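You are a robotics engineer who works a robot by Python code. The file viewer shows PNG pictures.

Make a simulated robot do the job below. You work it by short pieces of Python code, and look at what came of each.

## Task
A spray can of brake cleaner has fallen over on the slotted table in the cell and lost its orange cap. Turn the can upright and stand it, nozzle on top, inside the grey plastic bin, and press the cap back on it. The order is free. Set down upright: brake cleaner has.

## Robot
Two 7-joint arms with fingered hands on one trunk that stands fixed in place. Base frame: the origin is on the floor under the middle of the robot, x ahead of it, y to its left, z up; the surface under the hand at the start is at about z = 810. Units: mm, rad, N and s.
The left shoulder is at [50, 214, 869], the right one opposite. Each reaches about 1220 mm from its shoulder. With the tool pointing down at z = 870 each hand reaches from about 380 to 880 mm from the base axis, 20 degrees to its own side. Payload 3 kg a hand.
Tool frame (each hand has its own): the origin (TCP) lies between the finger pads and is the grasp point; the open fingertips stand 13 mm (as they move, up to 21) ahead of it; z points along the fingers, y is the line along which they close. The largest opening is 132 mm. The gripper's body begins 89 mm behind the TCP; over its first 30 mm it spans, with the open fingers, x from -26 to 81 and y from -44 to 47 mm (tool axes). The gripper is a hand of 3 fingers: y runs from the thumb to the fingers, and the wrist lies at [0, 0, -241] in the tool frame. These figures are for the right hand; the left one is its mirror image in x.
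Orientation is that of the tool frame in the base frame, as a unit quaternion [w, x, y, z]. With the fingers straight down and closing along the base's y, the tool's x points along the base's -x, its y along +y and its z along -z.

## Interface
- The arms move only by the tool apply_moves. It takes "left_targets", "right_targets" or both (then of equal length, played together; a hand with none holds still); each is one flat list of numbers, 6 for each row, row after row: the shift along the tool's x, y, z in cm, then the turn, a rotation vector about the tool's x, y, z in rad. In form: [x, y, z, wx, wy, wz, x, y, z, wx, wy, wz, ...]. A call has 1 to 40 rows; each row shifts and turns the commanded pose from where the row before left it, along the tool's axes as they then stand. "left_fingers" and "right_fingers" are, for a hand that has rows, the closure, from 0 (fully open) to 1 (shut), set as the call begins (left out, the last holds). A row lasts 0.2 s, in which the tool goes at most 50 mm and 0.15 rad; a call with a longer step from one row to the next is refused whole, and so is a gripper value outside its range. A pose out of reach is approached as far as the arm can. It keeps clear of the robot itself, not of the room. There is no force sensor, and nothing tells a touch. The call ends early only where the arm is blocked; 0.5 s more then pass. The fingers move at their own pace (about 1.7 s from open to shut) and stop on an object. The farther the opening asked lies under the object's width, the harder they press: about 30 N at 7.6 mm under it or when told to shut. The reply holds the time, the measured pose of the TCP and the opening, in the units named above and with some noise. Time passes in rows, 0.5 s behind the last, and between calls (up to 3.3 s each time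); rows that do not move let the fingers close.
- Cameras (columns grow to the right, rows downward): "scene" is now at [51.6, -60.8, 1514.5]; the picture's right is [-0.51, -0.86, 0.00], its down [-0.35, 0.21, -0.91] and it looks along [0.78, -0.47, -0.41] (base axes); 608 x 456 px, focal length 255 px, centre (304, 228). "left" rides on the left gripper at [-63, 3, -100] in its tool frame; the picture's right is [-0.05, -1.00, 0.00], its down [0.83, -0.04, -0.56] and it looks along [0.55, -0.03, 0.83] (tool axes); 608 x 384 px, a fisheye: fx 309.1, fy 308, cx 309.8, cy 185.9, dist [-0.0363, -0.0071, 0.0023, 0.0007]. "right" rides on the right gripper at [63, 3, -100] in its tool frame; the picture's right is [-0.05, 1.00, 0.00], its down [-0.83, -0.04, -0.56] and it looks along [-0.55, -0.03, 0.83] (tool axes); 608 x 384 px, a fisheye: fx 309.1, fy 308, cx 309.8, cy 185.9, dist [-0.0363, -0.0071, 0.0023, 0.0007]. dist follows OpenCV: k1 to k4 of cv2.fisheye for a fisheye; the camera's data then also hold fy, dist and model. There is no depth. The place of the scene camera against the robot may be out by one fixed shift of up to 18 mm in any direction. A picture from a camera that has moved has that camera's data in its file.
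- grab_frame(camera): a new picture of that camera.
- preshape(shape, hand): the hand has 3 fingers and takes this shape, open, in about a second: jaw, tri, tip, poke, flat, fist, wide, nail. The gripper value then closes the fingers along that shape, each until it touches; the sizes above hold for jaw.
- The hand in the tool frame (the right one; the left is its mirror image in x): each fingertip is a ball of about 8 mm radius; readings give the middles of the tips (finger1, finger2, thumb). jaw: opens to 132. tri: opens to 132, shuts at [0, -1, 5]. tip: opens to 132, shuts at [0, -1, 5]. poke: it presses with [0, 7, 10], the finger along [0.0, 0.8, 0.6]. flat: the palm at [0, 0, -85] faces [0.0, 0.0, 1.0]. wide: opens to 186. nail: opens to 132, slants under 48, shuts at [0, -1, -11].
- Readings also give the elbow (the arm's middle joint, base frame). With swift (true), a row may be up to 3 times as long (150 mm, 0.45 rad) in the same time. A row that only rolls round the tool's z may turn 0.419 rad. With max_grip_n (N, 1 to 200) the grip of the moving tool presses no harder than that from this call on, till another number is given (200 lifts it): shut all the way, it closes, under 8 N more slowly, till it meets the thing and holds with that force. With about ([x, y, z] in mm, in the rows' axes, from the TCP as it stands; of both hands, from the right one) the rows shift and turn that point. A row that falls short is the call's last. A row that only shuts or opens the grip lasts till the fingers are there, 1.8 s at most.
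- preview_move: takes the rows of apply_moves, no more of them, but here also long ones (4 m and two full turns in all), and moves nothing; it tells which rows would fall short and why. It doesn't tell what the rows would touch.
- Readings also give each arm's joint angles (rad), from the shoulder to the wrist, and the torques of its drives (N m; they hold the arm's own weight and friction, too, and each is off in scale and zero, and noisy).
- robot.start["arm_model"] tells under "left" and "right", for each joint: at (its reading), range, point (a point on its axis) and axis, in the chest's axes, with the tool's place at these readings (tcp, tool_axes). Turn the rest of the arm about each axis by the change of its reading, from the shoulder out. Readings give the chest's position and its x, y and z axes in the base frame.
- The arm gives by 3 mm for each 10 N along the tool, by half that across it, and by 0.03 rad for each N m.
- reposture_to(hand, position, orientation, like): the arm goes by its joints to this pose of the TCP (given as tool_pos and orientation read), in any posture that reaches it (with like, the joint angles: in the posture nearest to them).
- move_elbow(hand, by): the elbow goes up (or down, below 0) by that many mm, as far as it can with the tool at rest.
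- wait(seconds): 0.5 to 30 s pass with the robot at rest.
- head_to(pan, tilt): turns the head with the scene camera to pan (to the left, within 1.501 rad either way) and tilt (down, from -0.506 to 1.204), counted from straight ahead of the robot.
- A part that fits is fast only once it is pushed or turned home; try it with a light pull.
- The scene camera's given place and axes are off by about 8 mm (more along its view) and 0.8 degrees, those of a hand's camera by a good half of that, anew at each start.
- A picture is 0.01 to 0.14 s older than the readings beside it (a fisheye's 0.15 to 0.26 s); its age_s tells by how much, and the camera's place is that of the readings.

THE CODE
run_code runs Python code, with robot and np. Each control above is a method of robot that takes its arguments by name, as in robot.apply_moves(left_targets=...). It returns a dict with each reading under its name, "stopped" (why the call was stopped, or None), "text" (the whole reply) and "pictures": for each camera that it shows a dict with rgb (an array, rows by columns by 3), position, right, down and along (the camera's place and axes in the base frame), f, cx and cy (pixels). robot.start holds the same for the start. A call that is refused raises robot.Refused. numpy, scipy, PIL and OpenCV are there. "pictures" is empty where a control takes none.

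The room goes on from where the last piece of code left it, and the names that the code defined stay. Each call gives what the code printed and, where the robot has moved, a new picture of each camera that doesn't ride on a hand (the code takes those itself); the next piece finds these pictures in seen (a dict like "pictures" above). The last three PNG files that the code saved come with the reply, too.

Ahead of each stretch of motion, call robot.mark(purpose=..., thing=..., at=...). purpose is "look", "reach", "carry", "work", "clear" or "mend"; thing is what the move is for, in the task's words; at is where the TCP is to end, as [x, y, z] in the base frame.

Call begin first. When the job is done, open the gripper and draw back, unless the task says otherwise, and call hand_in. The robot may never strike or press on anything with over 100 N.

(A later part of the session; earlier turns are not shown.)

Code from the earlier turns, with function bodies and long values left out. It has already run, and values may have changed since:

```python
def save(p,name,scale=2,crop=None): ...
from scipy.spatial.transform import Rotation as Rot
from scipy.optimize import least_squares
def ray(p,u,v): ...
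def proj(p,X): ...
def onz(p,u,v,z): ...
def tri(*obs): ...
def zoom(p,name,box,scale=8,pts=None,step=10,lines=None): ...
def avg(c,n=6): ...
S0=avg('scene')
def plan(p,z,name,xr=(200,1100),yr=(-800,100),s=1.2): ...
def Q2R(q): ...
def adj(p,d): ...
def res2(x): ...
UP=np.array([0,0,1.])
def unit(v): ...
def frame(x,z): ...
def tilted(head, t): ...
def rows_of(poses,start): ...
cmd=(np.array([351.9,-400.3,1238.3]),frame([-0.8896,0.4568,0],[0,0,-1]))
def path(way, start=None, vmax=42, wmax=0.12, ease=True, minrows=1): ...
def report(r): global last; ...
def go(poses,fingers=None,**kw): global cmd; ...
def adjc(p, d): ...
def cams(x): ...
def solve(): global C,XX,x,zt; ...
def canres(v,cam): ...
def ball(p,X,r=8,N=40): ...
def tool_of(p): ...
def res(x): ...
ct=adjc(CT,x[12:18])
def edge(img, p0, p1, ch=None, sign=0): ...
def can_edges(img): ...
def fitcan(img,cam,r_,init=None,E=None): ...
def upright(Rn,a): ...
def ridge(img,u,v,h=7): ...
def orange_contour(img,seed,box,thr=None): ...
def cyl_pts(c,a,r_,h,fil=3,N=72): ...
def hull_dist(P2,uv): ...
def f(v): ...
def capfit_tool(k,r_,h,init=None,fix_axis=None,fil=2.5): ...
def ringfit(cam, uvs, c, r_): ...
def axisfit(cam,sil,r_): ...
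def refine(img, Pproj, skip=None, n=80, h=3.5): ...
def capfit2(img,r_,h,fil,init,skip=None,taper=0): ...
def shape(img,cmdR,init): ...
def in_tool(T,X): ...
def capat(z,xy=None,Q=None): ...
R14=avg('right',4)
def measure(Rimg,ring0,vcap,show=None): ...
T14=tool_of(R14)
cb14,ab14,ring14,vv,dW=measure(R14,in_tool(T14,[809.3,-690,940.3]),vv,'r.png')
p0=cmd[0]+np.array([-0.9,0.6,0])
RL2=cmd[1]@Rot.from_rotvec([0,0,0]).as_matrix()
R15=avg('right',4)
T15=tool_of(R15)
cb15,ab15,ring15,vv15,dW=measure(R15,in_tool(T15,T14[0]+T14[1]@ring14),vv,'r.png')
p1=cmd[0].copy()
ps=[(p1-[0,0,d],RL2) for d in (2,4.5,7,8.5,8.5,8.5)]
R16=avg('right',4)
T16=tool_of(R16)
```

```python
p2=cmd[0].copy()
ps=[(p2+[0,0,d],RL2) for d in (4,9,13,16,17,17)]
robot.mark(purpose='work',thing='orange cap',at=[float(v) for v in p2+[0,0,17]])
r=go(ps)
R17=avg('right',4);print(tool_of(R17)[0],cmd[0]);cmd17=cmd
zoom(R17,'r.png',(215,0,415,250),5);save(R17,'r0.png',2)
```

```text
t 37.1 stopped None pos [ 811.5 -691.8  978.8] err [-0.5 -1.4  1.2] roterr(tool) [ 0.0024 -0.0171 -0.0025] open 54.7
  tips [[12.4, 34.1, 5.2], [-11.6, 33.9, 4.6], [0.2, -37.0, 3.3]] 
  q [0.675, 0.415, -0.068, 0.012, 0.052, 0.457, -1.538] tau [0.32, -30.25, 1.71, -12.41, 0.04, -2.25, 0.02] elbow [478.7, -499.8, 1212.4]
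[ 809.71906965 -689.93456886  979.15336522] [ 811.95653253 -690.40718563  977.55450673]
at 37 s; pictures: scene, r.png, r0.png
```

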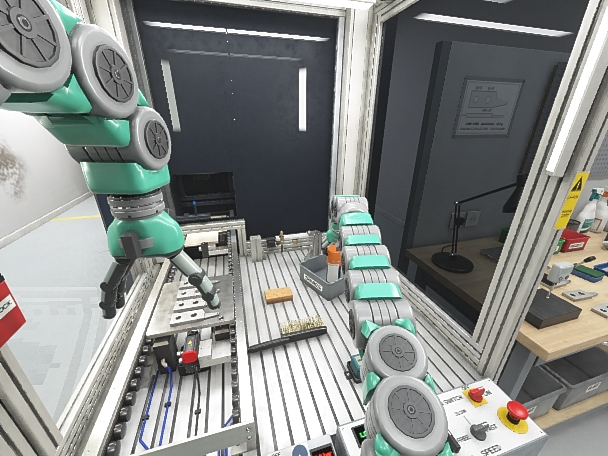

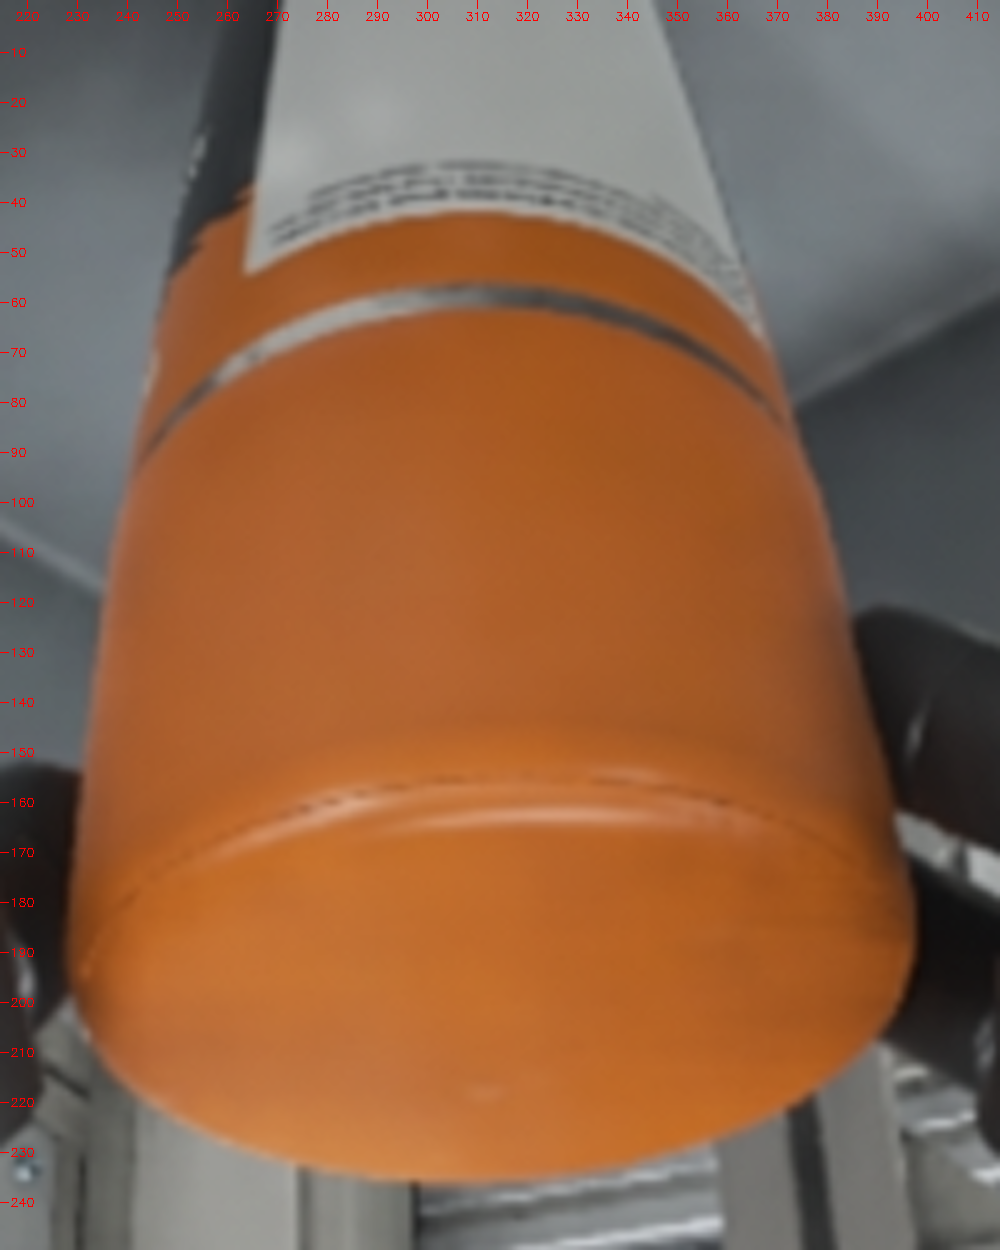

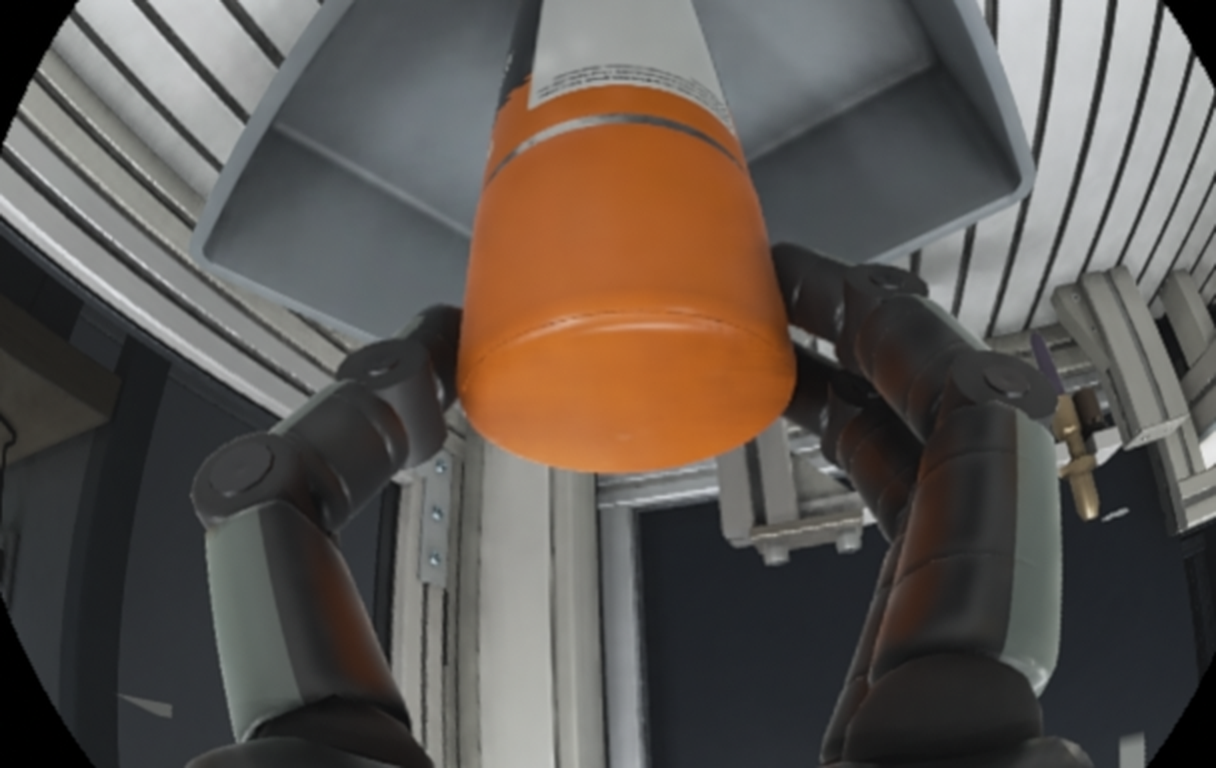

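```python
p3=cmd[0].copy()
ps=[(p3-[0,0,d],RL2) for d in (2.5,5,6.5,7,7)]
robot.mark(purpose='carry',thing='spray can of brake cleaner',at=[float(v) for v in p3-[0,0,7]])
r=go(ps)
assert r['right_tool_pos'][2]-cmd[0][2]>1.5
out=cmd[0]+np.array([-115*0.848,115*0.53,125])
robot.mark(purpose='clear',thing='orange cap',at=[float(v) for v in out])
r=go([cmd],fingers=0.25)
R18=avg('right',3);save(R18,'r0.png',2)
ps=path([(cmd[0]+np.array([-35*0.848,35*0.53,50]),RL2),(out,RL2)],vmax=34)
print([p.round().tolist() for p,_ in ps],robot.preview_move(right_targets=rows_of(ps,cmd))['text'])
```

```text
t 38.2 stopped None pos [ 811.3 -691.7  972.8] err [-0.7 -1.3  2.2] roterr(tool) [ 0.0033 -0.0173  0.0018] open 54.7
  tips [[12.4, 34.1, 5.2], [-11.6, 33.9, 4.6], [0.2, -37.0, 3.3]] 
  q [0.675, 0.41, -0.068, 0.023, 0.056, 0.447, -1.539] tau [-0.1, -16.48, 1.18, -0.05, -0.11, 1.41, 0.03] elbow [480.3, -496.8, 1217.9]
t 40.0 stopped None pos [ 810.  -690.4  972.9] err [-2.   0.   2.3] roterr(tool) [ 0.0039 -0.0132 -0.0008] open 96.4
  tips [[11.8, 56.7, 5.0], [-12.0, 57.1, 5.4], [-0.5, -57.5, 3.7]] 
  q [0.677, 0.41, -0.07, 0.024, 0.054, 0.447, -1.539] tau [0.32, -22.69, 1.76, -5.91, 0.08, -0.44, 0.06] elbow [480.3, -496.8, 1217.9]
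[[808.0, -688.0, 979.0], [798.0, -682.0, 996.0], [784.0, -673.0, 1018.0], [769.0, -663.0, 1039.0], [752.0, -653.0, 1059.0], [734.0, -642.0, 1077.0], [721.0, -634.0, 1090.0], [714.0, -629.0, 1096.0]] every row is in reach
right fingertips at the last pose, as now bent (base frame): [[735.0, -576.0, 1087.0], [753.0, -587.0, 1098.0], [683.0, -679.0, 1091.0]]
at 40 s; pictures: scene, r0.png
```

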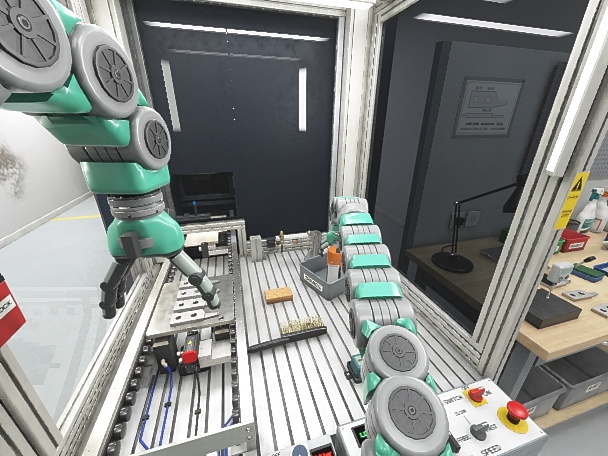

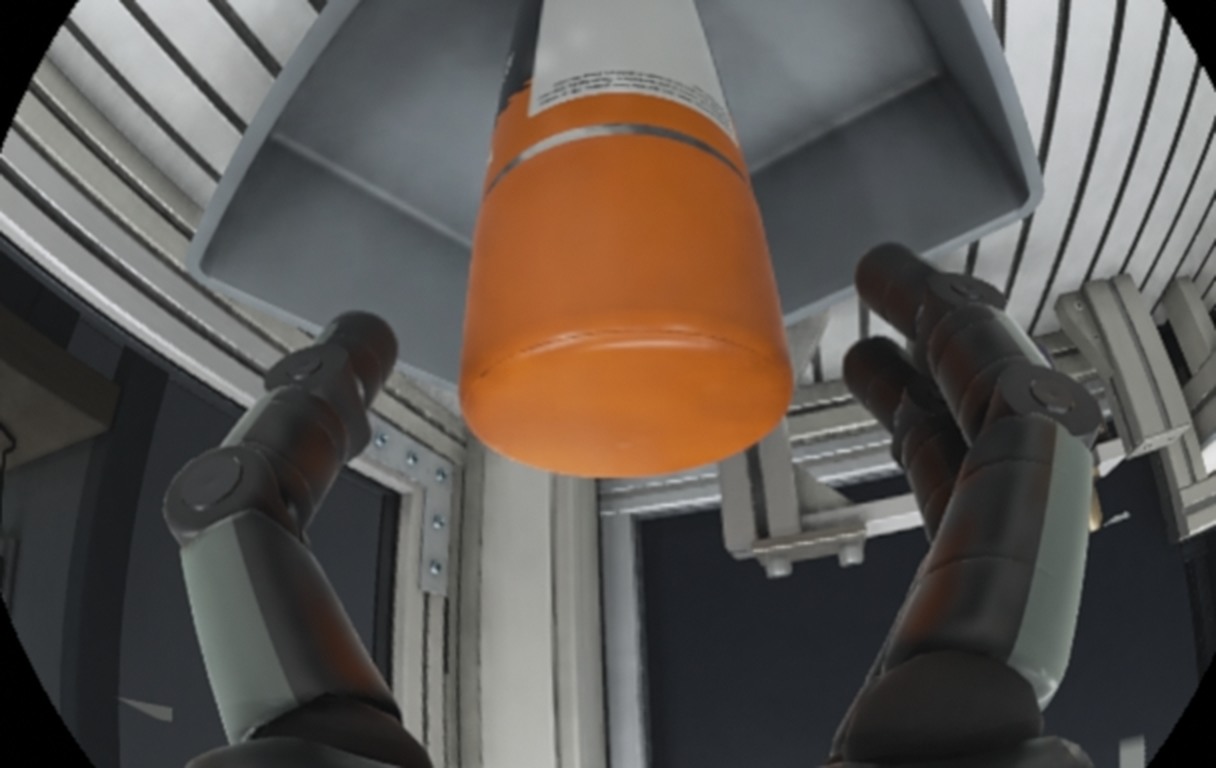

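```python
robot.mark(purpose='clear',thing='orange cap',at=[float(v) for v in out])
r=go(ps,fingers=0.0)
R19=avg('right',3);save(R19,'r0.png',2)
S19=avg('scene')
box=(235,225,400,390)
zoom(S19,'s.png',box,6);zoom(S0,'s0.png',box,6)
```

```text
t 42.2 stopped None pos [ 711.2 -627.9 1096.8] err [-3.2  1.6  1.2] roterr(tool) [ 0.0052 -0.0156 -0.0011] open 131.1
  tips [[12.5, 74.3, 5.1], [-11.6, 74.2, 4.8], [0.7, -74.6, 4.2]] 
  q [0.658, 0.237, -0.058, 0.19, 0.115, 0.398, -1.585] tau [0.89, -19.46, 2.1, -5.8, 0.03, -0.58, 0.06] elbow [388.6, -426.7, 1367.9]
at 42 s; pictures: scene, r0.png, s.png, s0.png
```

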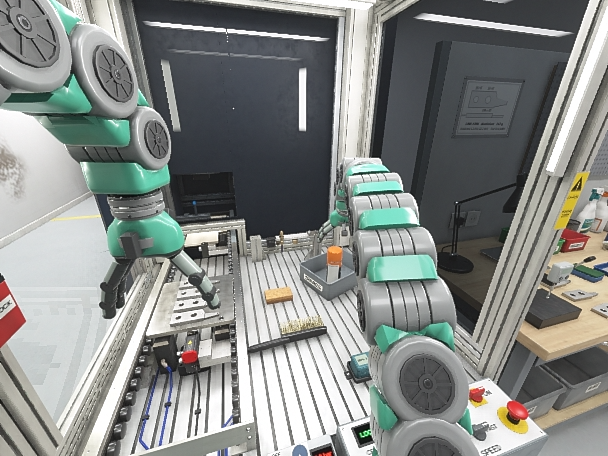

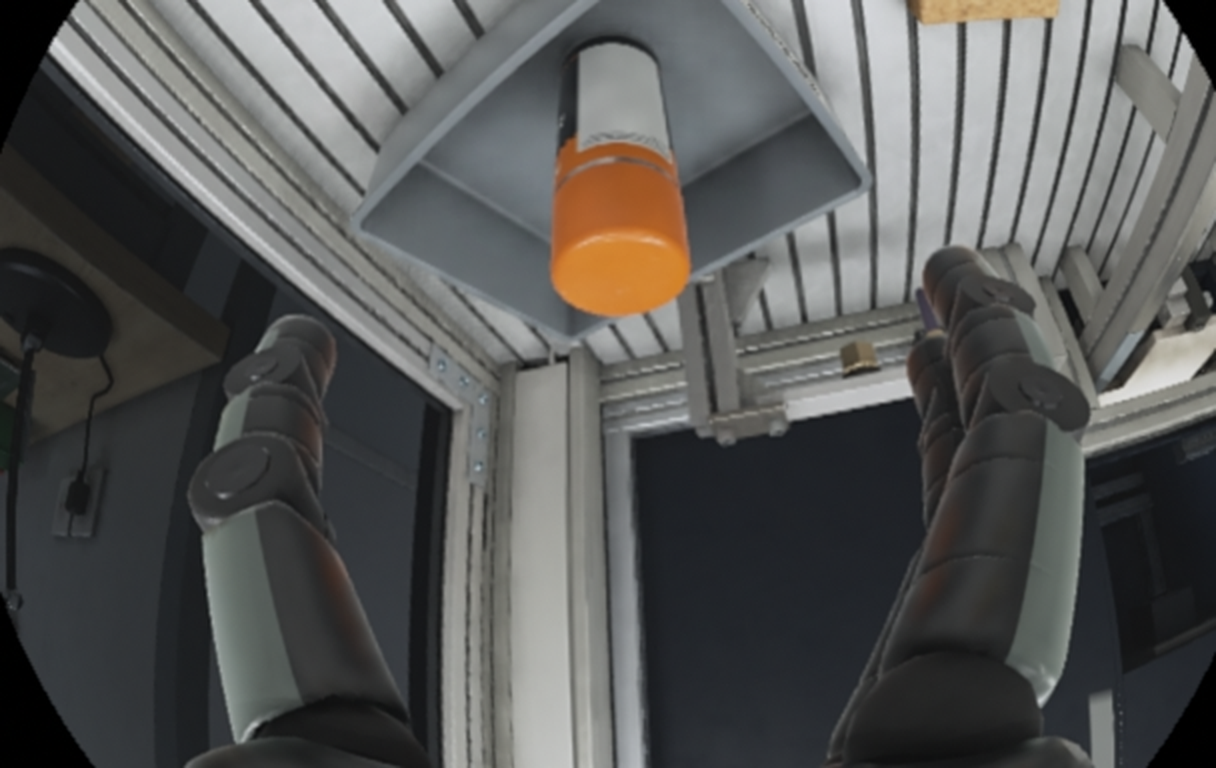

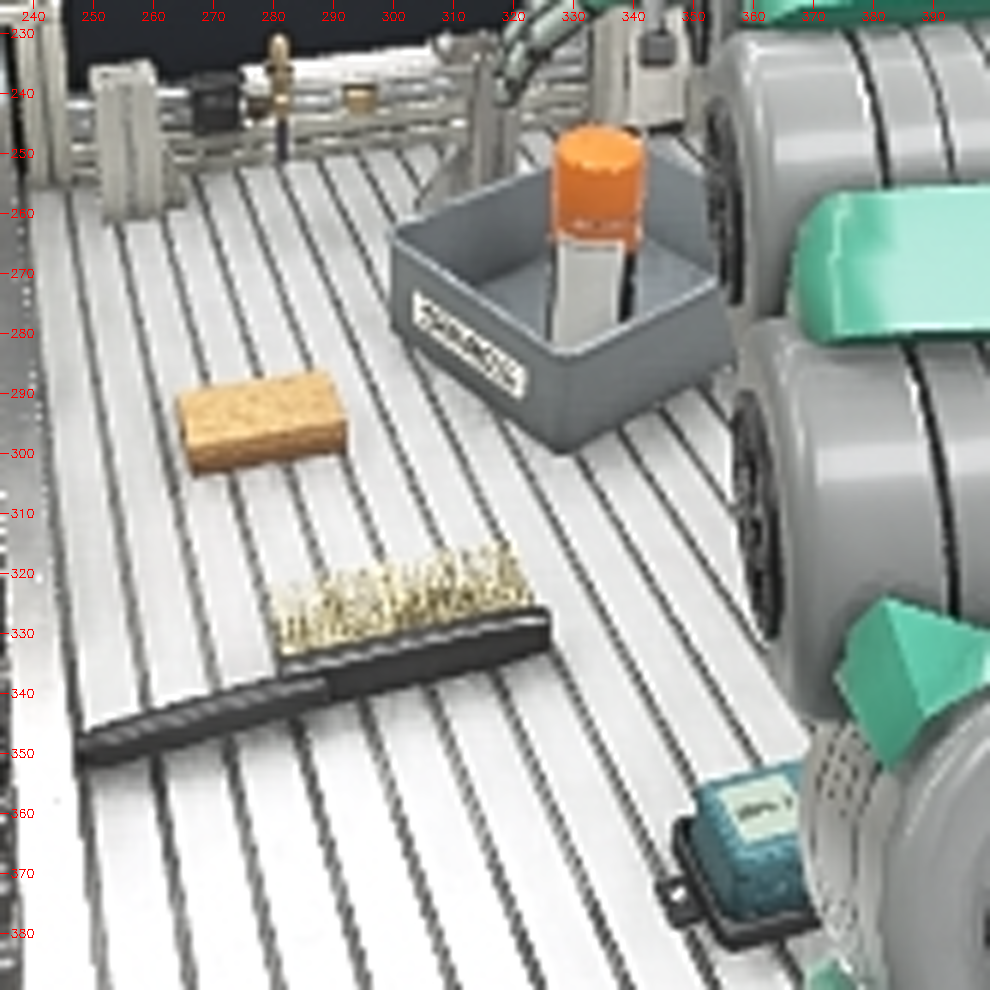

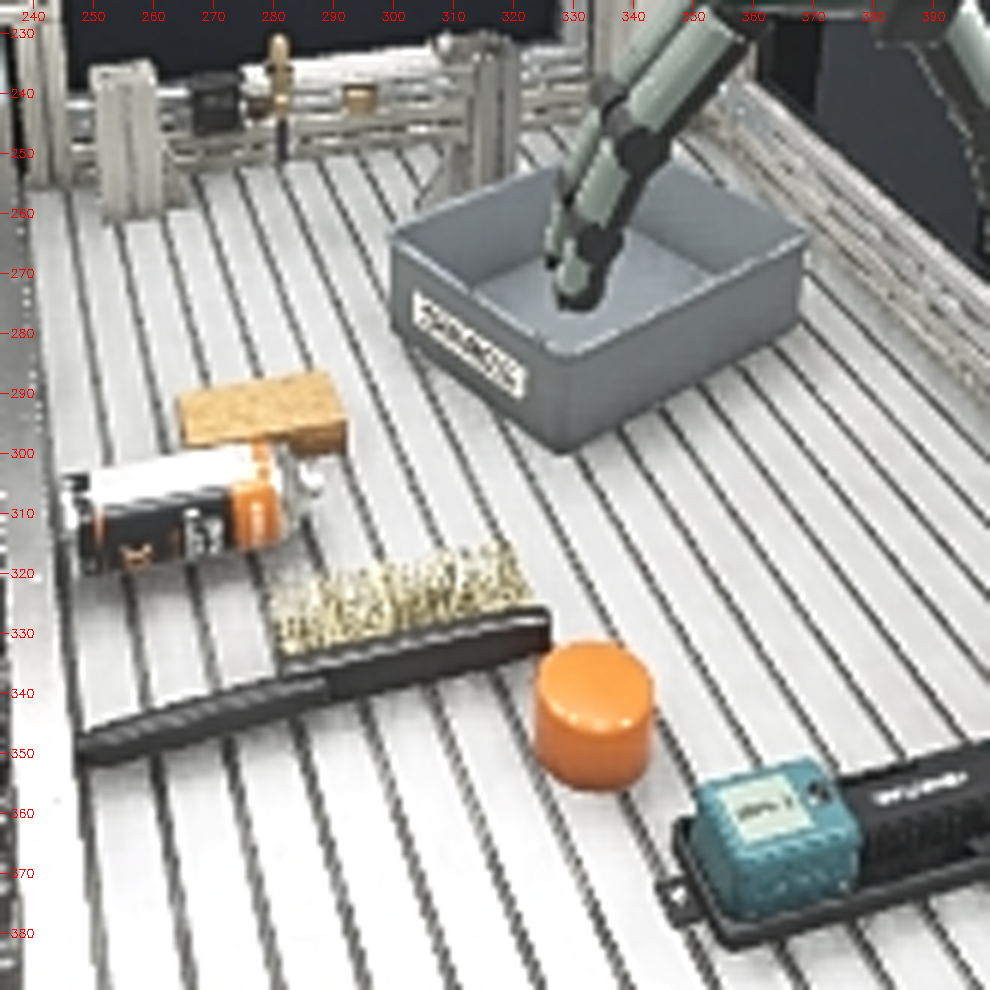

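Request:
hand_in()

```text
Handed in.
```

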